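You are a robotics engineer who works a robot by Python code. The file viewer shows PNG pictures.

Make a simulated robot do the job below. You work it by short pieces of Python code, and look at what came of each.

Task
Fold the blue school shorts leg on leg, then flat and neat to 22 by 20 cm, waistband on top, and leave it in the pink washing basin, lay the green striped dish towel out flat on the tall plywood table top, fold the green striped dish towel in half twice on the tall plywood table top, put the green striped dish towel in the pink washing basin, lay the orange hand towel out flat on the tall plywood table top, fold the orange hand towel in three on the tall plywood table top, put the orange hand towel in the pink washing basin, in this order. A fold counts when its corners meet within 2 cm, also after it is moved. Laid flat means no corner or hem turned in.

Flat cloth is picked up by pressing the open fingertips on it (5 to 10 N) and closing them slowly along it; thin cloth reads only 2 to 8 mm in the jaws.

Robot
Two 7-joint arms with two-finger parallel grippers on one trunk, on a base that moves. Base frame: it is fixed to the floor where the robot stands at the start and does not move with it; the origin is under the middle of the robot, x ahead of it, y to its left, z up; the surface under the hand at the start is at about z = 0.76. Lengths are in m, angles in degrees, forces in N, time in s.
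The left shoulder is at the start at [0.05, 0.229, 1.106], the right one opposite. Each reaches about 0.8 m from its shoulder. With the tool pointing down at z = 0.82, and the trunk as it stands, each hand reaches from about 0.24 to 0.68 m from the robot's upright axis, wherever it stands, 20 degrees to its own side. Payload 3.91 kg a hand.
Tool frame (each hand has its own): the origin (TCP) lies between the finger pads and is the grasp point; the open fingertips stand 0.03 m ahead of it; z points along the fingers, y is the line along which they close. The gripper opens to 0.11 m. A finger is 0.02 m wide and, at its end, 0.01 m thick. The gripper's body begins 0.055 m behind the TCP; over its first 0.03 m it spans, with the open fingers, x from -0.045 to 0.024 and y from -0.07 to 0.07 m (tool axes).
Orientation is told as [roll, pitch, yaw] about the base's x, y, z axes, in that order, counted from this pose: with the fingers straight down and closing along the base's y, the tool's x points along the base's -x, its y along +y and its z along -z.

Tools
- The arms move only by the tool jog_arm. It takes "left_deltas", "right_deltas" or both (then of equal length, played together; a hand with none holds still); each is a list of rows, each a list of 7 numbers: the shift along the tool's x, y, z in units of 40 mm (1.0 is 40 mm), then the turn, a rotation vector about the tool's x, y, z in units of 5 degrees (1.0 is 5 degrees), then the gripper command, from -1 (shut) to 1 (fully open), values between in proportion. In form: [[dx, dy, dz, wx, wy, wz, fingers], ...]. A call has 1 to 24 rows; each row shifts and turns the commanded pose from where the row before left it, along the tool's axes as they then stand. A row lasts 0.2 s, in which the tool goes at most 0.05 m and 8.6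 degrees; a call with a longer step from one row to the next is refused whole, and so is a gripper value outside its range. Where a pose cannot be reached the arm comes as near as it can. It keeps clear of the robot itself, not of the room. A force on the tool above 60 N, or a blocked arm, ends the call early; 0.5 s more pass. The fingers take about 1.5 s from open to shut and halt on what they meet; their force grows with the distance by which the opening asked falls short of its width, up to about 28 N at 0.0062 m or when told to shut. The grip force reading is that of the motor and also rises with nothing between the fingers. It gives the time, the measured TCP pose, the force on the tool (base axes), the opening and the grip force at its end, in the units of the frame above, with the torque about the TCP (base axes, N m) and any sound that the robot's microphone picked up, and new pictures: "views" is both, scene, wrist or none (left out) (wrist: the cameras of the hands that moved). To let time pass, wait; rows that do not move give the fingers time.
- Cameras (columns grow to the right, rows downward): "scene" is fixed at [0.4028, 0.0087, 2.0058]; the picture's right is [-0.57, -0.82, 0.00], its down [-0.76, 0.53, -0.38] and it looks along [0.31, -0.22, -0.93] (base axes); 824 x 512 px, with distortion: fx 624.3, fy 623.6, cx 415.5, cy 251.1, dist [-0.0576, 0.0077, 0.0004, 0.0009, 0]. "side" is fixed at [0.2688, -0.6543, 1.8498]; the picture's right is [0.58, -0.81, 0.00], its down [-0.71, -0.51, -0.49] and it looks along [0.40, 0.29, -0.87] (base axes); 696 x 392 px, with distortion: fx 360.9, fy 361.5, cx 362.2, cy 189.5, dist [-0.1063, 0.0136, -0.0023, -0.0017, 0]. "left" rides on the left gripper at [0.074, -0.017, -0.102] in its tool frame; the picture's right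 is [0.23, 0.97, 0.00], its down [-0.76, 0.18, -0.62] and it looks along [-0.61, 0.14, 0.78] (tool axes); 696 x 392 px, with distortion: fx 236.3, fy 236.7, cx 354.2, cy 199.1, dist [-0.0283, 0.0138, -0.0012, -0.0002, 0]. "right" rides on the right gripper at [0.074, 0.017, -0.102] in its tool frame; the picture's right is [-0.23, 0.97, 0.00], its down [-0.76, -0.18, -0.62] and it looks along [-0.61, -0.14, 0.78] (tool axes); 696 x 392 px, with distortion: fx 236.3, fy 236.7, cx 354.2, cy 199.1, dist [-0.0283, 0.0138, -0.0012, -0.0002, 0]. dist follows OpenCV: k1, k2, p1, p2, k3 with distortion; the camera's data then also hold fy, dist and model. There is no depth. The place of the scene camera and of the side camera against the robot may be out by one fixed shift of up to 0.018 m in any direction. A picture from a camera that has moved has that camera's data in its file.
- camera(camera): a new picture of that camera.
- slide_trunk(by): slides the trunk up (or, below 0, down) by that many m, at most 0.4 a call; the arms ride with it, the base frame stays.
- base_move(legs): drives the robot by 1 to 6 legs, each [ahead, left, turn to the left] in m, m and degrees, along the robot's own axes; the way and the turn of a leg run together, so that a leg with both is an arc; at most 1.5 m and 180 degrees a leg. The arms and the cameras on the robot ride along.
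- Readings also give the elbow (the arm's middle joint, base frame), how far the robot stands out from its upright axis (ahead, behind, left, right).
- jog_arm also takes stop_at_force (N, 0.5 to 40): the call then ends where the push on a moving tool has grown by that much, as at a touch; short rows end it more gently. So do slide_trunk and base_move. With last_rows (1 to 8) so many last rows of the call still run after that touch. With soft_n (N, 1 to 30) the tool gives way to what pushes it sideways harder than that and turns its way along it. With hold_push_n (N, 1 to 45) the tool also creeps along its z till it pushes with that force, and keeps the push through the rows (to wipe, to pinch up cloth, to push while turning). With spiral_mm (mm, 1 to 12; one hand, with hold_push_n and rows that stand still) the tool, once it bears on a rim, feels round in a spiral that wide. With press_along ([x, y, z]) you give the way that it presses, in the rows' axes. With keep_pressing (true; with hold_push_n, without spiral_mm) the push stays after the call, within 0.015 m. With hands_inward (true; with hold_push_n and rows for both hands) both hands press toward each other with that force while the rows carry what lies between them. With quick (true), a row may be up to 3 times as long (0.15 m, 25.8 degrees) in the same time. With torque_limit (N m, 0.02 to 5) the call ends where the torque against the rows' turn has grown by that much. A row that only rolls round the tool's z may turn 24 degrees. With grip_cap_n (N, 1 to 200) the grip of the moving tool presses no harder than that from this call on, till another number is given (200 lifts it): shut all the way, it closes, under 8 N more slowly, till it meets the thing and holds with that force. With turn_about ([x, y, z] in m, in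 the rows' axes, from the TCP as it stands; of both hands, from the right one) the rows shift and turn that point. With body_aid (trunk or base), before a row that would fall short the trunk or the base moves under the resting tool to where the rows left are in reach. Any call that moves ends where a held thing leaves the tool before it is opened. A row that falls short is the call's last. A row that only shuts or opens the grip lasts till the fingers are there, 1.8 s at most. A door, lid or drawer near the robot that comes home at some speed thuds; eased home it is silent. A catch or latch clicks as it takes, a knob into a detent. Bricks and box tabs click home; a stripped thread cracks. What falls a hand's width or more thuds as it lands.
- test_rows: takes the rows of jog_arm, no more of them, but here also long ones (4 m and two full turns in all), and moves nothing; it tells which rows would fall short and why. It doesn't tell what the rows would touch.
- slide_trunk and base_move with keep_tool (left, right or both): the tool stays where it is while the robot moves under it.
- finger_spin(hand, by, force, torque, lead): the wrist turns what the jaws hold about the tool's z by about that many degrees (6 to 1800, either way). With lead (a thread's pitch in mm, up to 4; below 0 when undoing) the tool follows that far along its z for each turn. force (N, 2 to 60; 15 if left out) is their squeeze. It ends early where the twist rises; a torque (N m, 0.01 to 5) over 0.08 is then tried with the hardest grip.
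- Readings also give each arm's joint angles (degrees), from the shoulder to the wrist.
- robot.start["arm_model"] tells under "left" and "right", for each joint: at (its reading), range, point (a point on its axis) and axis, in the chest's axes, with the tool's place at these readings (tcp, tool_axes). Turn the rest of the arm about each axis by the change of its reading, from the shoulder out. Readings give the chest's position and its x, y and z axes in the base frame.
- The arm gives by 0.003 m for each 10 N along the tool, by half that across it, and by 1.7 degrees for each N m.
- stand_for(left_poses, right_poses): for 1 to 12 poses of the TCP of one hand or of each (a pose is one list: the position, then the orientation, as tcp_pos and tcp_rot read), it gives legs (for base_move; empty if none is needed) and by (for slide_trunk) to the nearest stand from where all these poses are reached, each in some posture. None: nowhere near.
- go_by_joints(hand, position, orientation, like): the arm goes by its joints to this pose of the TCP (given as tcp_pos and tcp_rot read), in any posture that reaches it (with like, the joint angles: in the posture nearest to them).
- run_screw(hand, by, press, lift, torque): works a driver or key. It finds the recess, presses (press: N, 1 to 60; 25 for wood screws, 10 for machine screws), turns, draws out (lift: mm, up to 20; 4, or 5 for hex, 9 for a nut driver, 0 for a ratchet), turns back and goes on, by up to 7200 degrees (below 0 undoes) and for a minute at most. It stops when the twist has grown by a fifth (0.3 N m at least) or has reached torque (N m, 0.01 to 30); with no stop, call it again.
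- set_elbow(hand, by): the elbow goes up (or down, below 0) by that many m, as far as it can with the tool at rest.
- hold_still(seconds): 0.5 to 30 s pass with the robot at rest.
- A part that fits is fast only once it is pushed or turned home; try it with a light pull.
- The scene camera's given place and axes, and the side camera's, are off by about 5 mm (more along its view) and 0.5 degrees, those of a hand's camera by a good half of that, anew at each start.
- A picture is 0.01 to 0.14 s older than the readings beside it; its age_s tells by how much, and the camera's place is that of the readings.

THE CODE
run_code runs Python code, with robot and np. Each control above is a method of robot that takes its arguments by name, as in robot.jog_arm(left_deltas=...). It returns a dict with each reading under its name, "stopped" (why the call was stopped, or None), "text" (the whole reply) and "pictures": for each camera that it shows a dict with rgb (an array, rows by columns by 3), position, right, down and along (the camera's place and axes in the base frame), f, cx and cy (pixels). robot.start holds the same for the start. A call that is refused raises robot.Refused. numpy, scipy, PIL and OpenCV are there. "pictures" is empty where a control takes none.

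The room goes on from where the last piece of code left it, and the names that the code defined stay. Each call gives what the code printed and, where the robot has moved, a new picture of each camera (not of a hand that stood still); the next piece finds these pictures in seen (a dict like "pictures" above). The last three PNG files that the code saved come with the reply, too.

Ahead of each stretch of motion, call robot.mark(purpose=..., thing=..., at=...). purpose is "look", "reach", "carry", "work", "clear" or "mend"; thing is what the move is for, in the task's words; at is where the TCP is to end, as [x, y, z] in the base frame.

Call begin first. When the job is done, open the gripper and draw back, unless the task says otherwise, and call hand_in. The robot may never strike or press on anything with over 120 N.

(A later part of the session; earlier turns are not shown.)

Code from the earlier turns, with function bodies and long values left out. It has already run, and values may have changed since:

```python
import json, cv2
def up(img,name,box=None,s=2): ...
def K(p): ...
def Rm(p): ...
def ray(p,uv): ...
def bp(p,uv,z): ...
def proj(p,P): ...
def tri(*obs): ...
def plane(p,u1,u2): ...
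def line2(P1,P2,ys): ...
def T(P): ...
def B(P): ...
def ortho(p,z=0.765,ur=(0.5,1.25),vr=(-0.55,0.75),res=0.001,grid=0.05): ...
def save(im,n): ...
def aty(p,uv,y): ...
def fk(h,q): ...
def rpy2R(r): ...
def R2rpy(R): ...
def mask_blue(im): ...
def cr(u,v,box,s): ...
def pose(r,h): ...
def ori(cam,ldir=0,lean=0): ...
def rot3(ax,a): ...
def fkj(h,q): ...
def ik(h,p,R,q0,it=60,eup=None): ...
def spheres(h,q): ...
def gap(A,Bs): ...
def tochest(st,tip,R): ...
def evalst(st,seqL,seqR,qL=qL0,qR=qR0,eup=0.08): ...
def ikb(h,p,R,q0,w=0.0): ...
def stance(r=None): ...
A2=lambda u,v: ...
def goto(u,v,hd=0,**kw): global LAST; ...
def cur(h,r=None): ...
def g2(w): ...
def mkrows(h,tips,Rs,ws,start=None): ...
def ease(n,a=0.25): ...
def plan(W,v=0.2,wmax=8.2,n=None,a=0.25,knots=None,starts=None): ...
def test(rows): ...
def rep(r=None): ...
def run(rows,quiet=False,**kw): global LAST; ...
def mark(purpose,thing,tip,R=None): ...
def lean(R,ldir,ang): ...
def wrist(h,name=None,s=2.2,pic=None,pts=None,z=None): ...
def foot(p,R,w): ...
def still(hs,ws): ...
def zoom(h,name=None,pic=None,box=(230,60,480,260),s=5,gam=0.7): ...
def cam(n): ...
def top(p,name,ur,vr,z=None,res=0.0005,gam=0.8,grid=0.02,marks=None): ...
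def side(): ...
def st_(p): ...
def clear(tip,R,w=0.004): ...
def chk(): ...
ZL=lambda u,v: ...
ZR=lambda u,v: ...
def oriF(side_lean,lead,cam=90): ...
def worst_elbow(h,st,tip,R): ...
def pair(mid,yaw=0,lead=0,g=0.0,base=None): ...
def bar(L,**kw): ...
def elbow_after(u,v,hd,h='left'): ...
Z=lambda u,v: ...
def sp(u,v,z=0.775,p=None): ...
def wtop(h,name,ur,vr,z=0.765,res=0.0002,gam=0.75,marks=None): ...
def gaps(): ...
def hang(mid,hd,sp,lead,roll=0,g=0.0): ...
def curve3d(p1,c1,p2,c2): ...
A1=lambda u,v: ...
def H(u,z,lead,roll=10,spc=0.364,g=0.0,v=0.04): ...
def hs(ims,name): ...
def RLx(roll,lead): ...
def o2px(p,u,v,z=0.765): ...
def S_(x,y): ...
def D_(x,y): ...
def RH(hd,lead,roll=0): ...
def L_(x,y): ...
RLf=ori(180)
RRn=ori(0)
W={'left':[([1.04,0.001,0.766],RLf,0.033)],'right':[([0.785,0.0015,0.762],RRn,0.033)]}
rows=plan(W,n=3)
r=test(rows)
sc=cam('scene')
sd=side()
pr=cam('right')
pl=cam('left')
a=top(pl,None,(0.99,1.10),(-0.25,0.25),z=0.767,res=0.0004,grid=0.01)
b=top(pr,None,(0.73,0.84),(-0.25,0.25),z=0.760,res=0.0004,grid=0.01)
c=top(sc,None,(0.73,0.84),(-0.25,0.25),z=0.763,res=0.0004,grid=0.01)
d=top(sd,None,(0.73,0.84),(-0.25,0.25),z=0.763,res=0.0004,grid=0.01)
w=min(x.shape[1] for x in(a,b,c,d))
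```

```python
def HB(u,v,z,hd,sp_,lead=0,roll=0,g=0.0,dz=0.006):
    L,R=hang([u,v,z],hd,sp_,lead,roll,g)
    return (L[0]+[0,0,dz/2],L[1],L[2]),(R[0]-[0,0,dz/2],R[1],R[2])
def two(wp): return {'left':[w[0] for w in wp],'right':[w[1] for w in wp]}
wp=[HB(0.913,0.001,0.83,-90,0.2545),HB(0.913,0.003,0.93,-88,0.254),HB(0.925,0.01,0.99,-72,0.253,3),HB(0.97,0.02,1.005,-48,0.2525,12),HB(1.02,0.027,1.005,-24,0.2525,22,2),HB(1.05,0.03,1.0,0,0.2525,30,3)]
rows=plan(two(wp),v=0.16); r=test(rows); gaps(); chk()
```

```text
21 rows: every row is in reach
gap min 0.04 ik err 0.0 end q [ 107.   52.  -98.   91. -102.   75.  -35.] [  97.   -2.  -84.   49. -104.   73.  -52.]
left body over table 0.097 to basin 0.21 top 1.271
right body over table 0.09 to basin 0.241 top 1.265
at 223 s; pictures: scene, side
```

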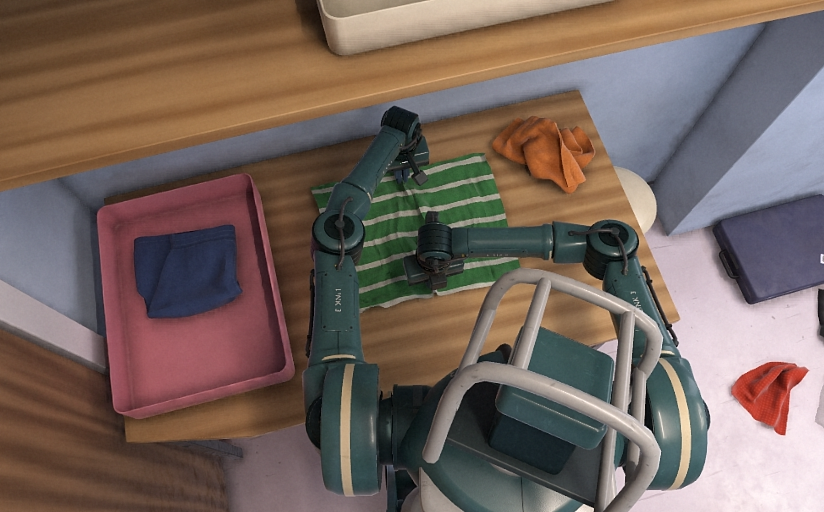

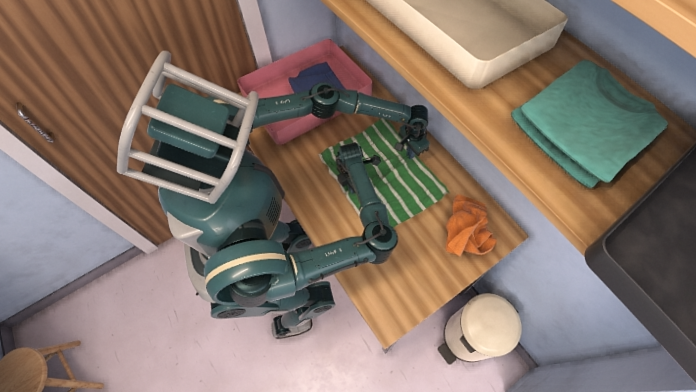

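```python
def barlen(): 
    d=np.linalg.norm(plan.tr['left'][0]-plan.tr['right'][0],axis=1); print('bar',d.min().round(4),d.max().round(4)); return d
def rigid(Lfun):
    """re-space the planned tips so that the bar has the given length, and remake the rows"""
    A,Bq=plan.tr['left'][0],plan.tr['right'][0]; M=(A+Bq)/2; d=A-Bq; d/=np.linalg.norm(d,axis=1)[:,None]; L=Lfun(np.linspace(0,1,len(A)))[:,None]
    plan.tr['left']=(M+d*L/2,)+plan.tr['left'][1:]; plan.tr['right']=(M-d*L/2,)+plan.tr['right'][1:]
    return {h:mkrows(h,*plan.tr[h],None) for h in('left','right')}
barlen(); rows=rigid(lambda s:np.interp(s,[0,0.4,0.6,1],[0.2552,0.2542,0.253,0.253])); barlen()
r=test(rows)
if 'every row' in r['text']:
    mark('work','green striped dish towel',wp[-1][0][0],wp[-1][0][1]); run(rows)
    sc=cam('scene'); sd=side(); up(sc['rgb'],'a.png',(300,80,520,240),5.5); up(sd['rgb'],'b.png',(330,70,470,200),8)
```

```text
bar 0.2514 0.2554
bar 0.253 0.2552
21 rows: every row is in reach
left tip [1.0505 0.1568 1.    ] z [ 0.5  -0.05 -0.87] x [-0.03 -1.    0.04] w 0.0024 gf 27.6 F [-0.2  1.7  0.5] q [108, 51, -99, 91, -102, 74, -35] elb [0.75 0.4  1.16]
right tip [ 1.0505 -0.0975  0.992 ] z [ 0.5   0.05 -0.87] x [-0.02  1.    0.05] w 0.0024 gf 28.2 F [-0.7 -1.3  2.3] q [99, -1, -90, 50, -99, 70, -51] elb [ 0.69 -0.27  1.15]
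stance [  0.3943   0.01   -13.8997   1.1055] t 227.6 stopped None
["left joints allow a turn about the tool's z of: [130.0, -210.0]", "right joints allow a turn about the tool's z of: [220.0, -120.0]"]
at 228 s; pictures: scene, right, left, side, a.png, b.png
```

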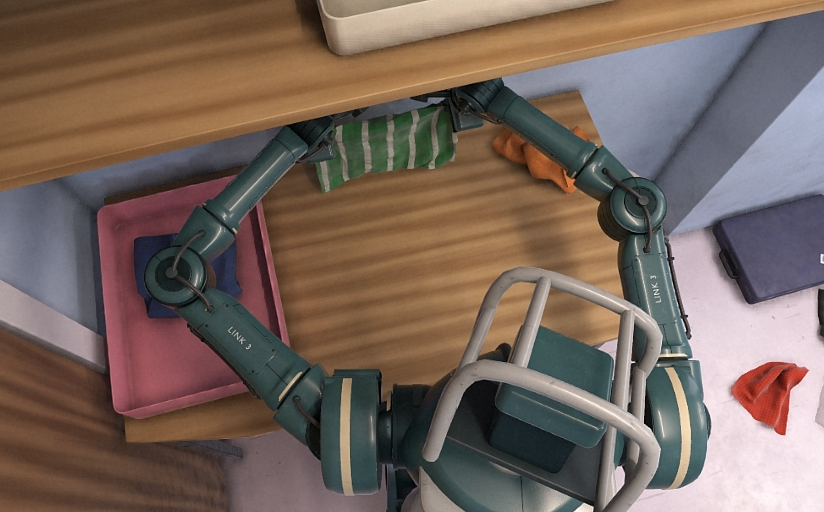

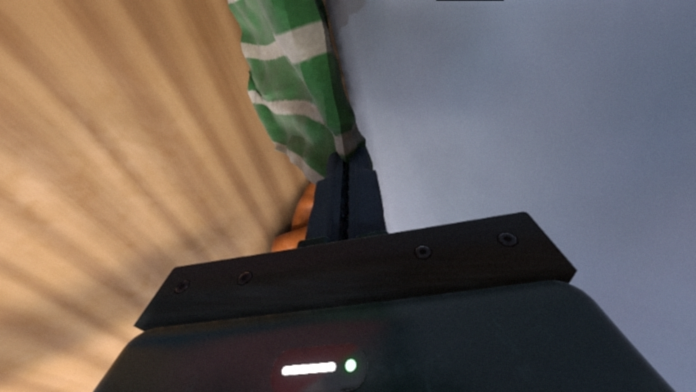

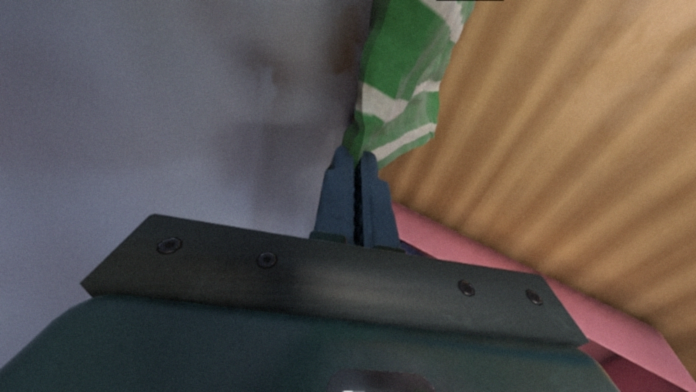

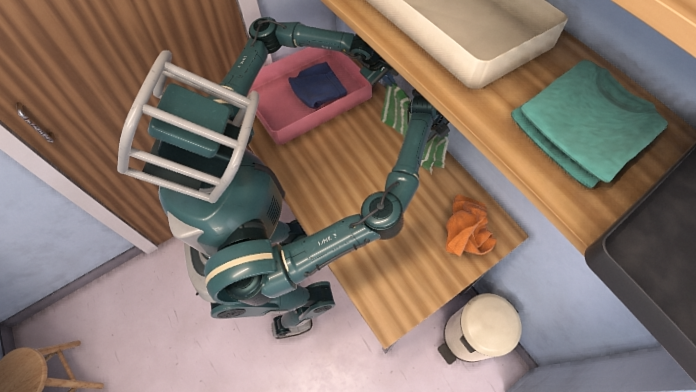

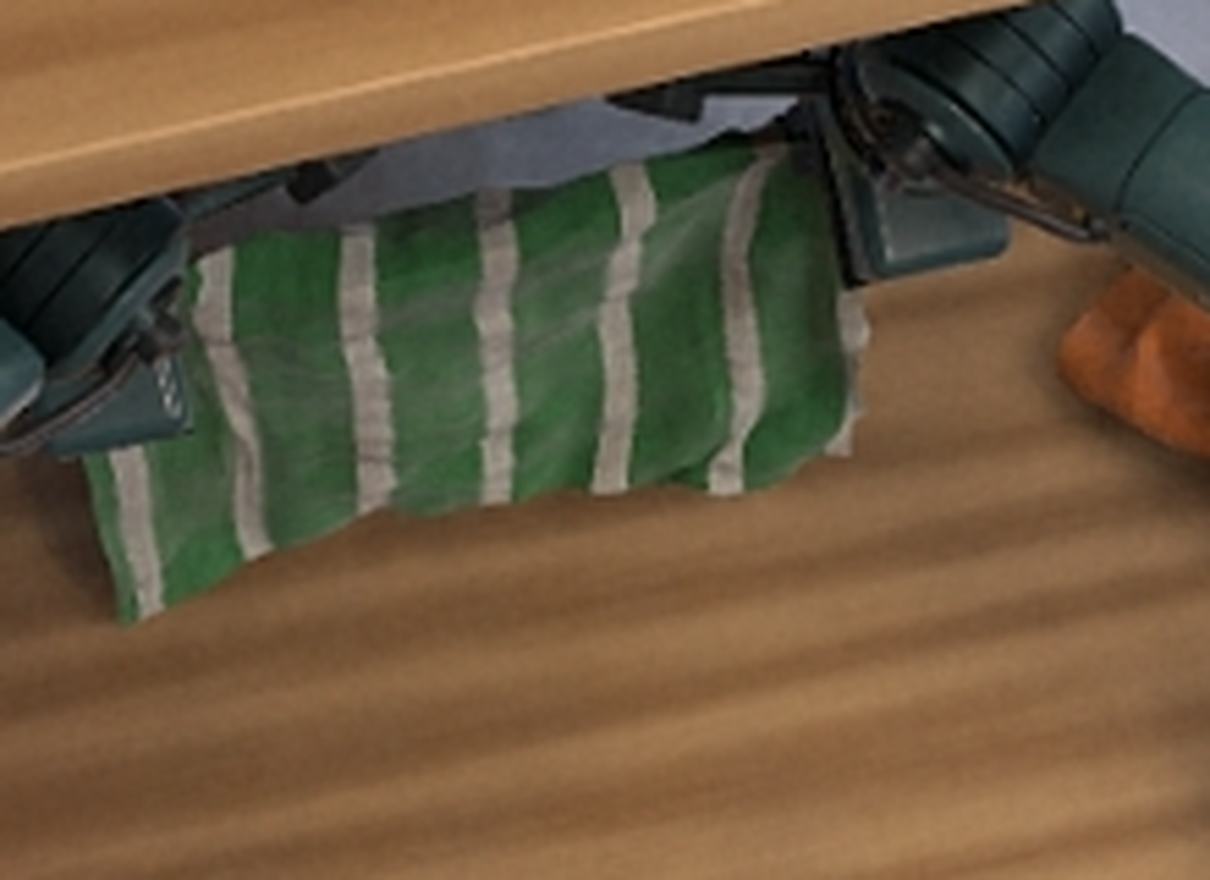

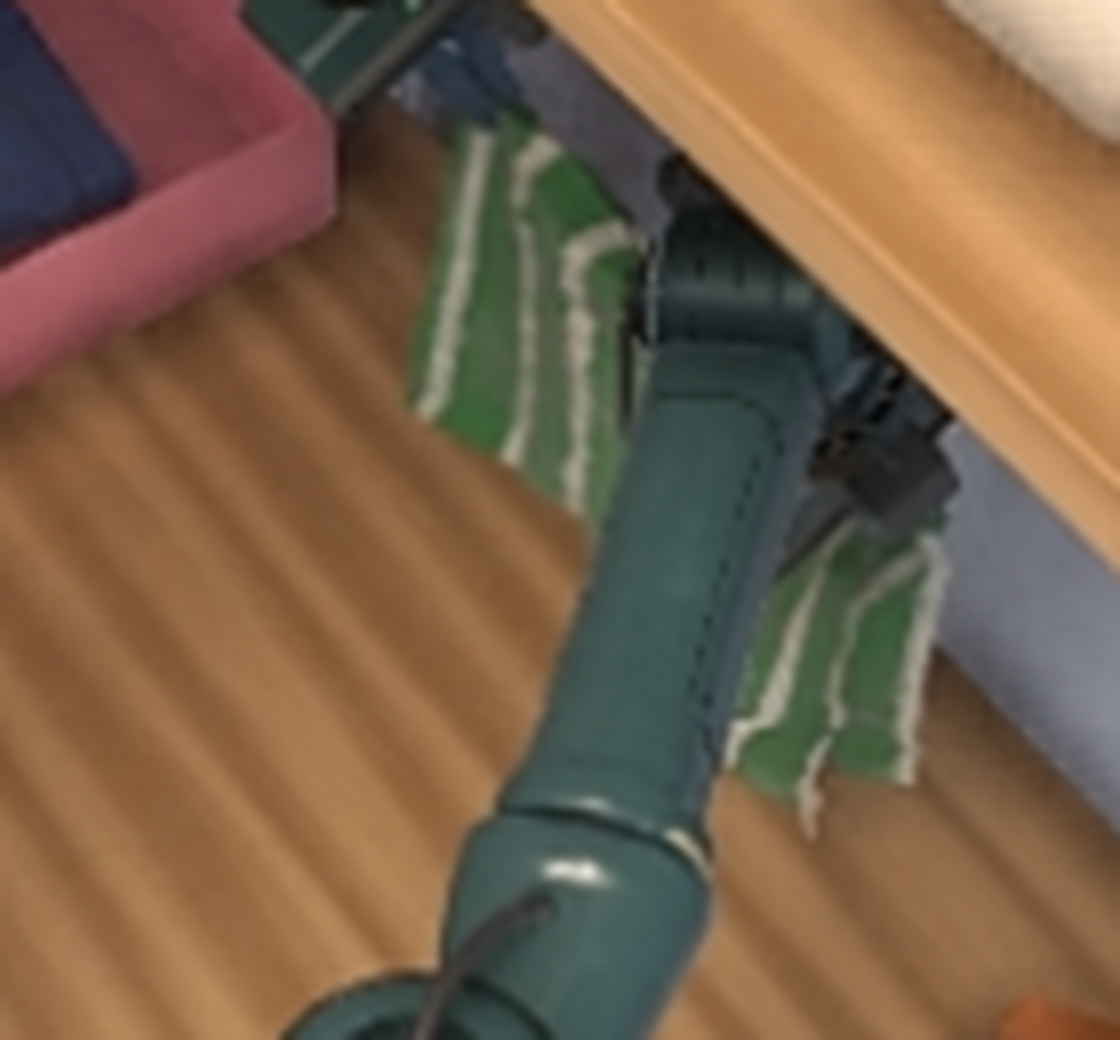

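```python
pl=cam('left'); pr=cam('right')
S_=lambda x,y:(300+x/5.5,80+y/5.5); D_=lambda x,y:(330+x/8,70+y/8)
X,e=tri((sc,S_(122,622)),(sd,D_(408,408))); print('FL',T(X).round(3),e)
X,e=tri((sc,S_(122,622)),(pl,(434,137))); print('FL w',T(X).round(3),e)
X,e=tri((sc,S_(852,455)),(sd,D_(812,838))); print('NL',T(X).round(3),e)
X,e=tri((sc,S_(255,558)),(sd,D_(510,465))); print('stripe6',T(X).round(3),e)
print('NR',T(bp(sd,D_(912,785),0.80)).round(3))
c1=[S_(150,612),S_(146,580),S_(140,540),S_(132,490),S_(125,450)]; c2=[D_(428,420),D_(440,370),D_(455,290),D_(470,210),D_(485,130)]
print(curve3d(sc,c1,sd,c2).round(3))
zoom('left',name='b.png',pic=pl,box=(320,0,500,190),s=5,gam=0.7); zoom('right',name='c.png',pic=pr,box=(210,0,400,200),s=5,gam=0.6)
```

```text
FL [1.041 0.18  0.787] [0.0027, 0.0027]
FL w [1.033 0.178 0.807] [0.0015, 0.0015]
NL [ 1.036 -0.121  0.8  ] [0.0001, 0.0001]
stripe6 [1.057 0.122 0.79 ] [0.0006, 0.0006]
NR [ 1.089 -0.124  0.8  ]
[[1.043 0.168 0.792 0.   ]
 [1.045 0.166 0.815 0.   ]
 [1.046 0.165 0.844 0.   ]
 [1.048 0.163 0.879 0.   ]
 [1.049 0.161 0.906 0.   ]]
at 228 s; pictures: b.png, c.png
```

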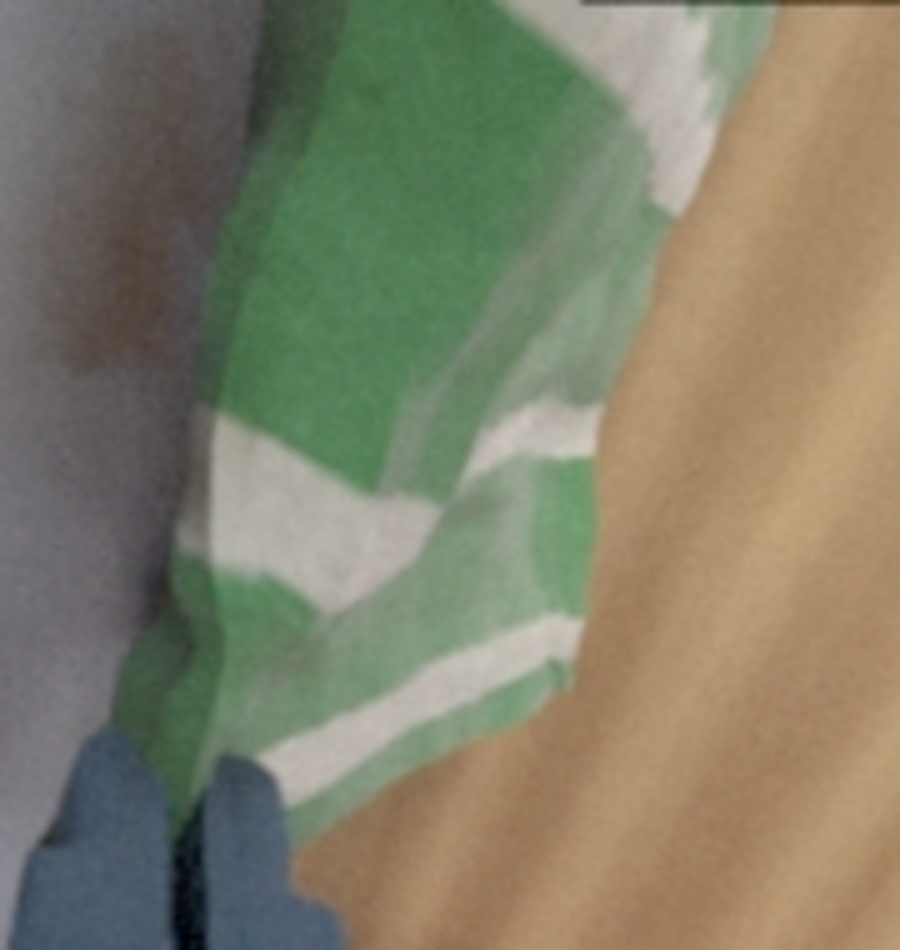

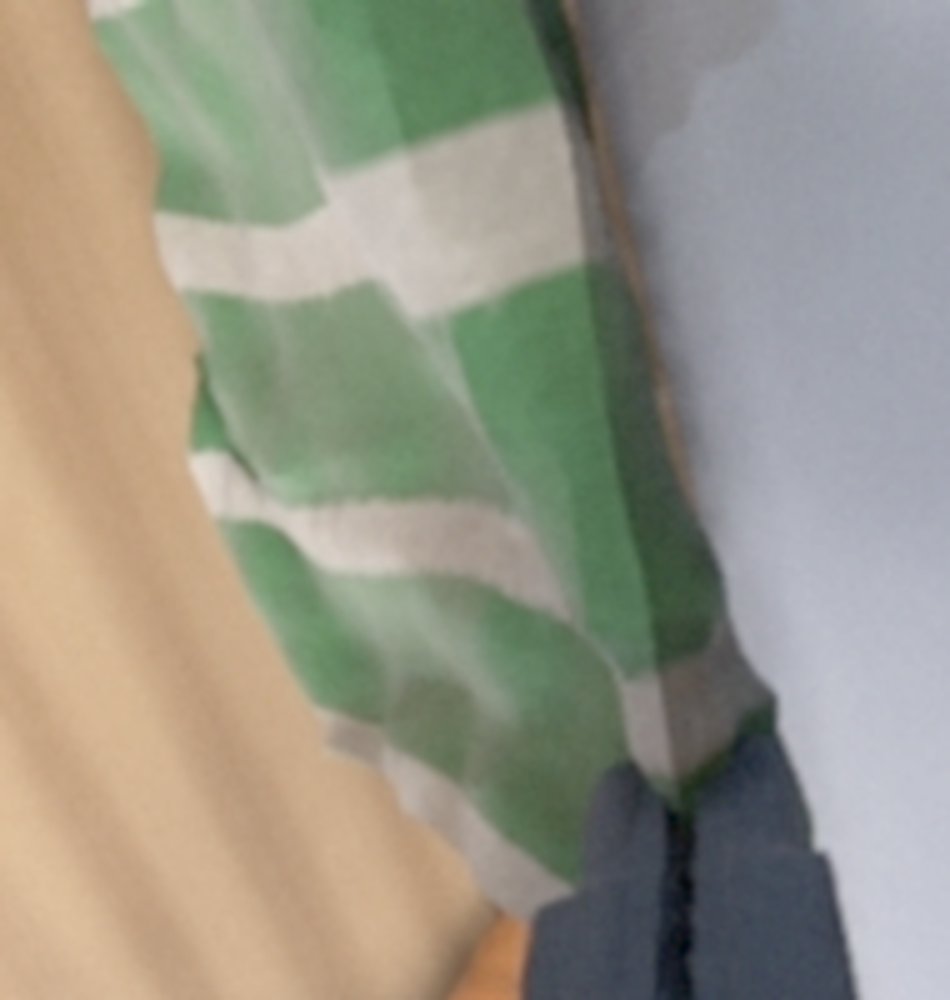

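```python
arc=[(1.052,0.975,33),(1.03,0.959,36),(0.99,0.951,38),(0.95,0.933,40),(0.91,0.902,41),(0.873,0.858,42),(0.845,0.812,42),(0.828,0.779,42)]
wp=[HB(u,0.03,z,0,0.2535,ld,3) for u,z,ld in arc]
rows=plan(two(wp),v=0.11); r=test(rows); gaps(); chk(); barlen()
if 'every row' in r['text']:
    mark('work','green striped dish towel',wp[-1][0][0],wp[-1][0][1]); run(rows)
    sc=cam('scene'); sd=side(); top(sc,'a.png',(0.78,1.10),(-0.17,0.23),res=0.00035); top(sd,'b.png',(0.78,1.10),(-0.17,0.23),res=0.00035)
```

```text
18 rows: left hand would fall short: row 17 (row 17: joint 3, 5 at its end (1 is at the shoulder); short by 0.011 m and 0.0 degrees; another posture of the arm reaches the last pose; with body_aid the robot looks for a place from which the rows are in reach)
gap min 0.049 ik err 0.013 end q [ 102.   50. -144.  139. -161.   74.   36.] [  77.   22. -111.  116. -157.   72.    8.]
left body over table 0.036 to basin 0.088 top 1.24
right body over table 0.03 to basin 0.324 top 1.232
bar 0.2536 0.2541
at 228 s; pictures: scene, side
```

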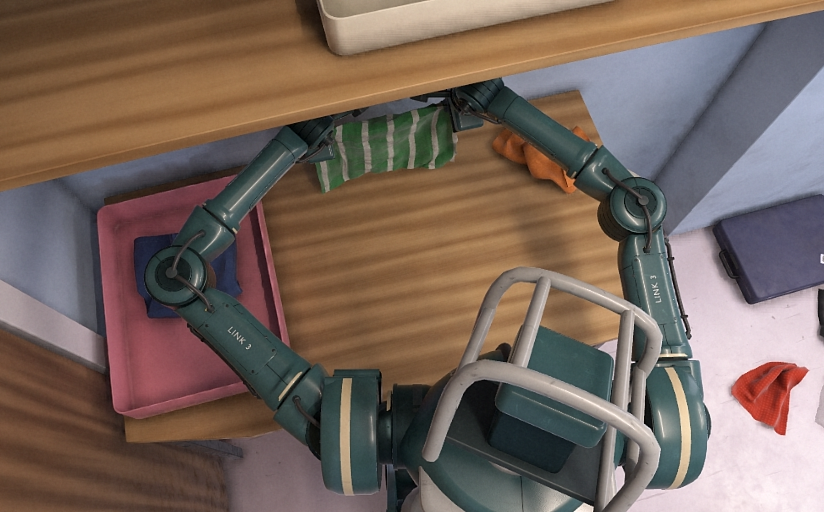

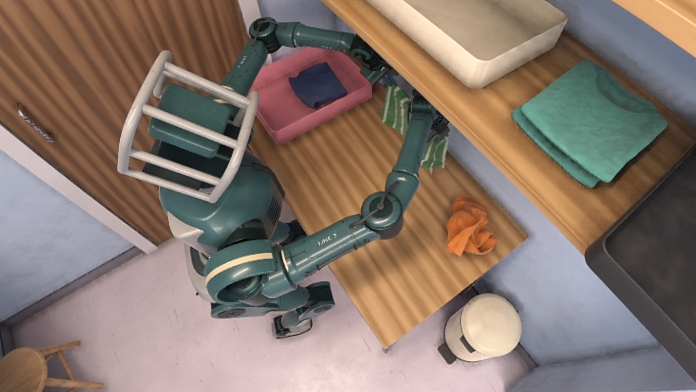

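```python
hd=-7; dv=np.array([np.cos(np.radians(hd)),np.sin(np.radians(hd))]); O=np.array([1.04,0.016])
def HA(x,z,ld,g=0.0,sp_=0.2535,hd_=None): p=O-dv*x; return HB(p[0],p[1],z,hd if hd_ is None else hd_,sp_,ld,3,g)
arc=[(-0.015,0.977,33),(0.005,0.959,35),(0.045,0.951,36),(0.085,0.933,37),(0.125,0.902,38),(0.162,0.858,38),(0.19,0.812,38),(0.207,0.779,38)]
wp=[HA(*a) for a in arc]; wp[0]=HA(*arc[0],hd_=-5)
rows=plan(two(wp+[HA(0.235,0.779,32,0.02),HA(0.235,0.83,20,0.03)]),v=0.14); r=test(rows)
if 'every row' in r['text']:
    rows=plan(two(wp),v=0.11); r=test(rows); gaps(); chk(); barlen()
    mark('work','green striped dish towel',wp[-1][0][0],wp[-1][0][1]); run(rows)
    sc=cam('scene'); sd=side(); top(sc,'a.png',(0.78,1.10),(-0.17,0.23),res=0.00035); top(sd,'b.png',(0.78,1.10),(-0.17,0.23),res=0.00035)
```

```text
18 rows: every row is in reach
18 rows: every row is in reach
gap min 0.056 ik err 0.0 end q [  63.   72.  -98.  136. -161.   66.   -1.] [  81.   16. -112.  114. -149.   77.   16.]
left body over table 0.044 to basin 0.068 top 1.243
right body over table 0.038 to basin 0.3 top 1.235
bar 0.2535 0.254
left tip [0.8491 0.1657 0.7827] z [ 0.6  -0.12 -0.79] x [-0.15 -0.99  0.04] w 0.0024 gf 28.0 F [-0.2  2.1  1.1] q [79, 70, -116, 136, -161, 64, 6] elb [0.68 0.47 1.07]
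right tip [ 0.8182 -0.0845  0.7772] z [ 0.61 -0.02 -0.79] x [0.09 1.   0.04] w 0.002 gf 27.9 F [ 0.1 -1.   3.6] q [83, 16, -114, 114, -147, 75, 18] elb [ 0.66 -0.36  1.06]
stance [  0.3943   0.0099 -13.8997   1.1055] t 232.3 stopped None
["left joints allow a turn about the tool's z of: [190.0, -180.0]", "right joints allow a turn about the tool's z of: [180.0, -230.0]"]
at 232 s; pictures: scene, right, left, side, a.png, b.png
```

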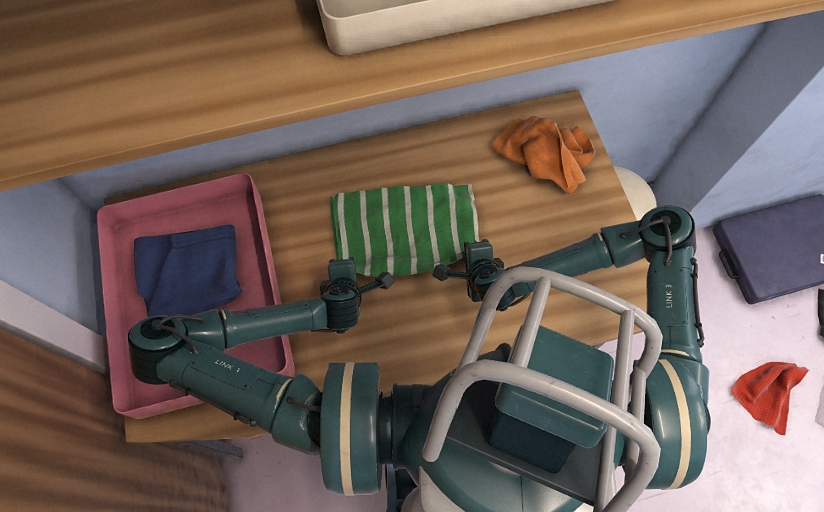

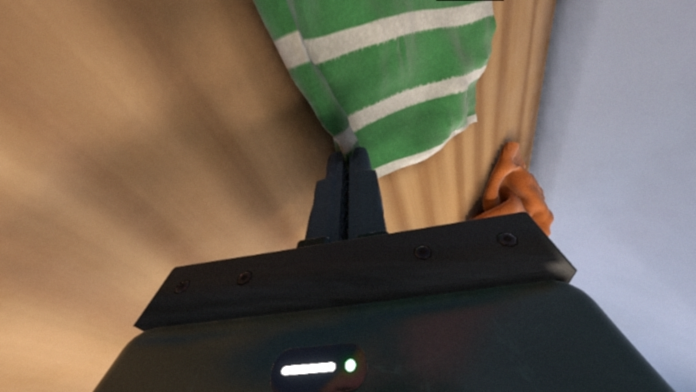

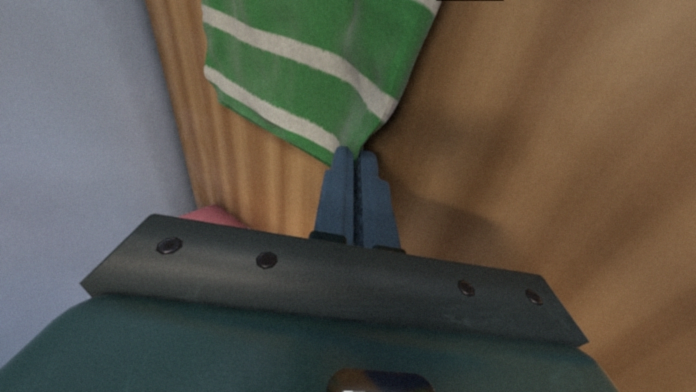

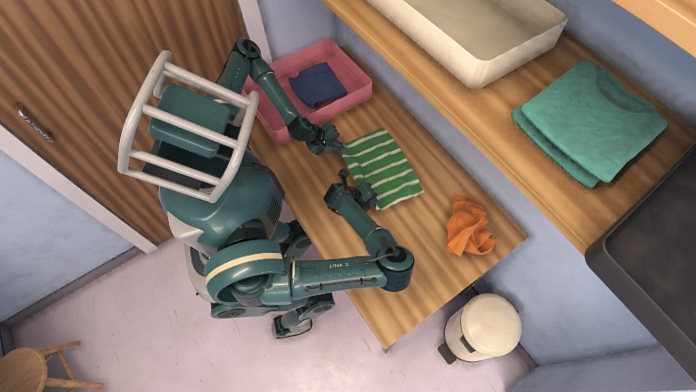

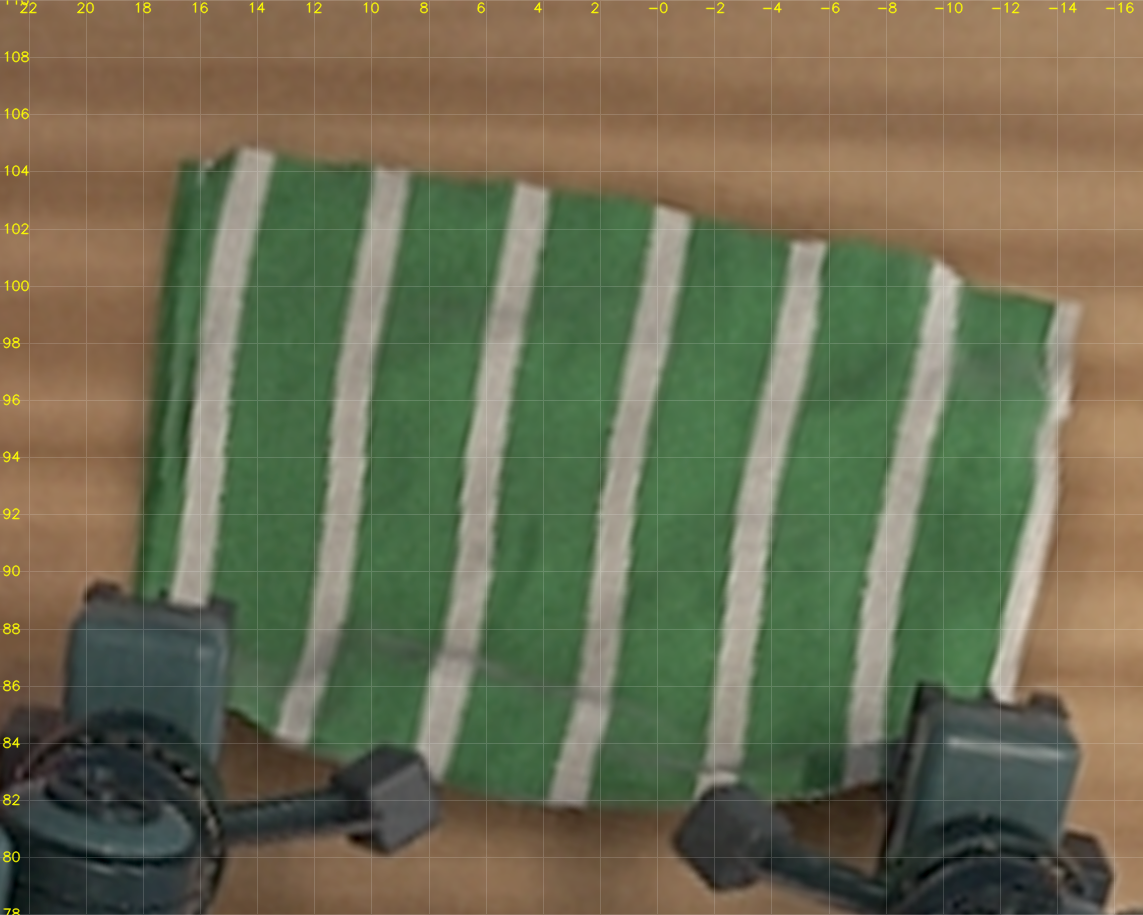

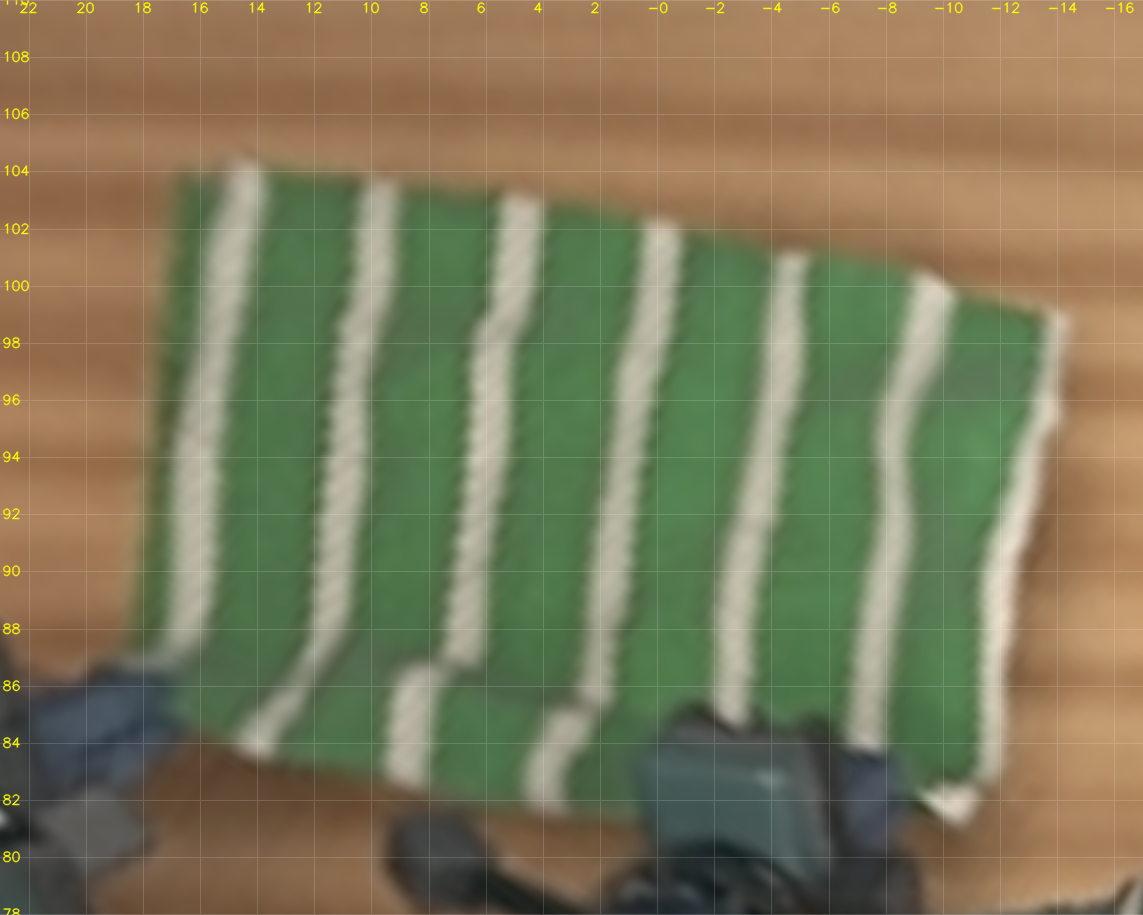

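```python
pl=zoom('left',name='a.png',box=(180,0,400,180),s=5,gam=0.6); pr=zoom('right',name='b.png',box=(320,20,520,200),s=5,gam=0.8)
hs([top(sc,None,(1.0,1.07),(0.12,0.19),res=0.00012,grid=0.01),top(sc,None,(0.95,1.02),(-0.16,-0.09),res=0.00012,grid=0.01)],'c.png')
```

```text
at 232 s; pictures: a.png, b.png, c.png
```

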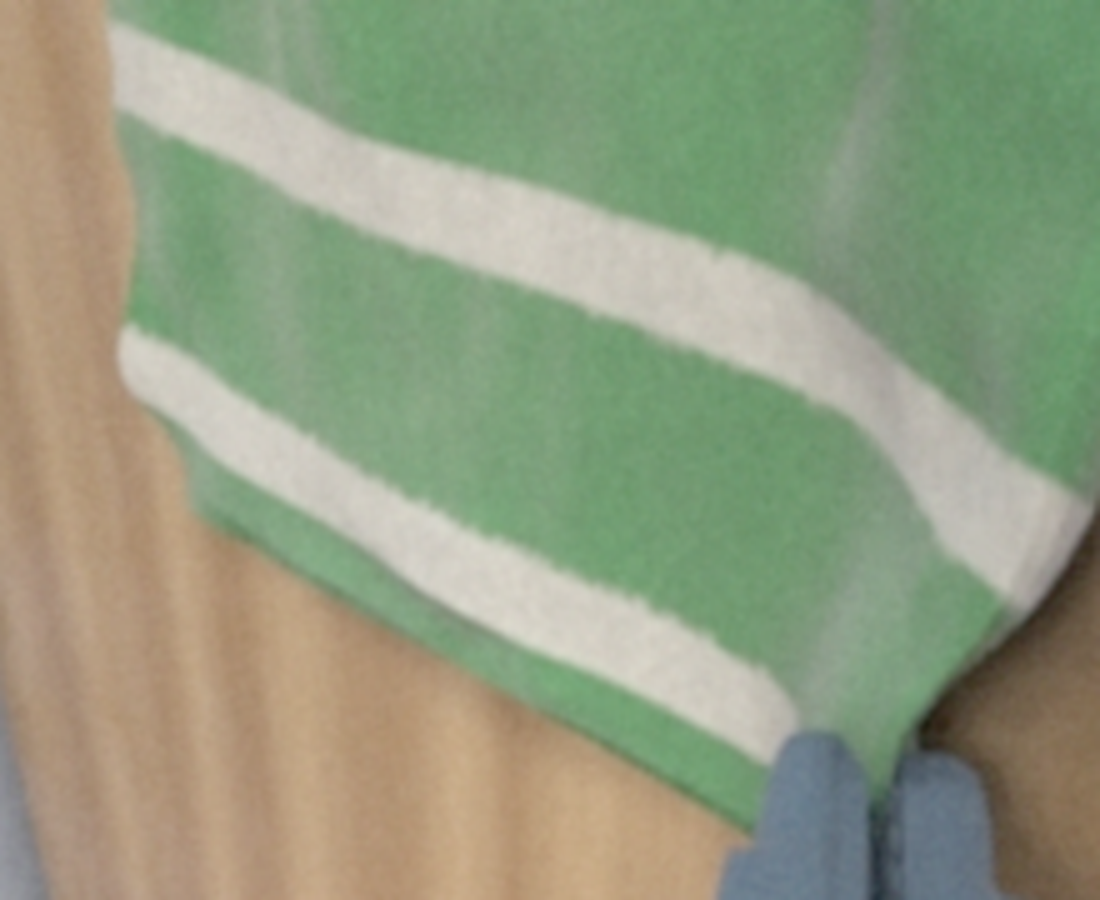

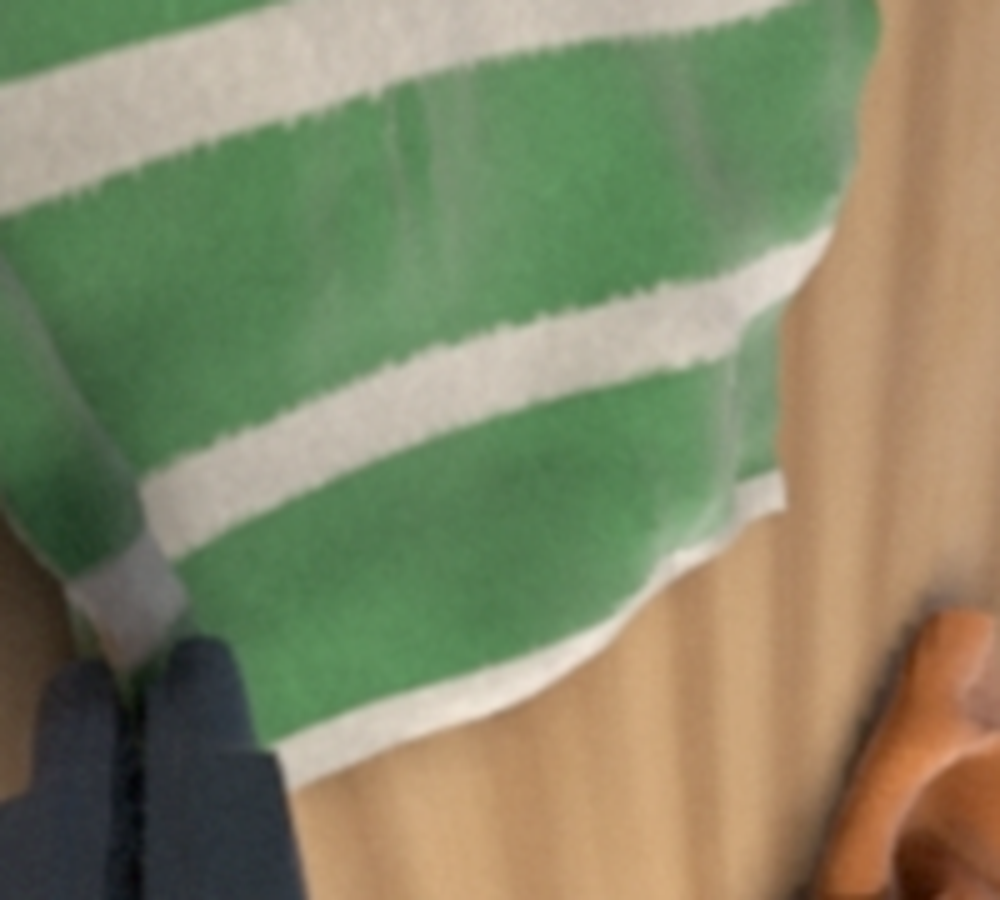

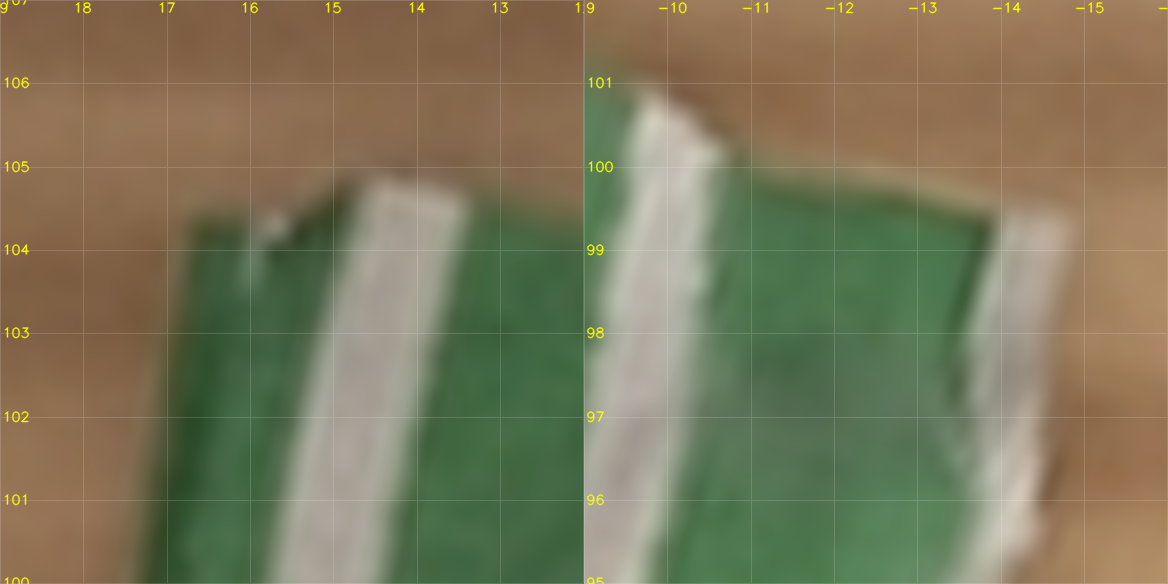

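```python
wp=[HA(0.212,0.773,37,0.0),HA(0.217,0.777,35,0.016),HA(0.238,0.774,29,0.02),HA(0.243,0.80,20,0.028),HA(0.225,0.835,8,0.033)]
rows=plan(two(wp),n=13,knots=[0,0.14,0.34,0.58,0.78,1],a=0.12); r=test(rows); chk()
if 'every row' in r['text']:
    mark('clear','green striped dish towel',wp[-1][0][0],wp[-1][0][1]); run(rows)
    sc=cam('scene'); sd=side(); top(sc,'a.png',(0.78,1.10),(-0.17,0.23),res=0.00035); up(sd['rgb'],'b.png',(335,120,435,220),10)
    pl=cam('left'); pr=cam('right')
    save(cv2.resize(np.vstack([pl['rgb'][:200,130:560],pr['rgb'][:200,170:600]]),None,fx=2.8,fy=2.8,interpolation=cv2.INTER_CUBIC),'c.png')
```

```text
13 rows: every row is in reach
left body over table 0.04 to basin 0.067 top 1.101
right body over table 0.034 to basin 0.298 top 1.095
left tip [0.8321 0.1688 0.8382] z [ 0.13 -0.07 -0.99] x [-0.14 -0.99  0.05] w 0.0326 gf 0.1 F [-0.4  0.5  0.5] q [98, 68, -109, 126, -101, 73, -23] elb [0.7  0.46 1.12]
right tip [ 0.8012 -0.0818  0.8325] z [ 0.15  0.03 -0.99] x [0.12 0.99 0.05] w 0.0323 gf 0.1 F [-0.1 -0.7  0.4] q [90, 17, -100, 104, -100, 76, -8] elb [ 0.66 -0.37  1.1 ]
stance [  0.3944   0.0097 -13.8997   1.1048] t 235.5 stopped None
["left joints allow a turn about the tool's z of: [150.0, -190.0]", "right joints allow a turn about the tool's z of: [200.0, -160.0]"]
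at 236 s; pictures: scene, right, left, side, a.png, b.png, c.png
```

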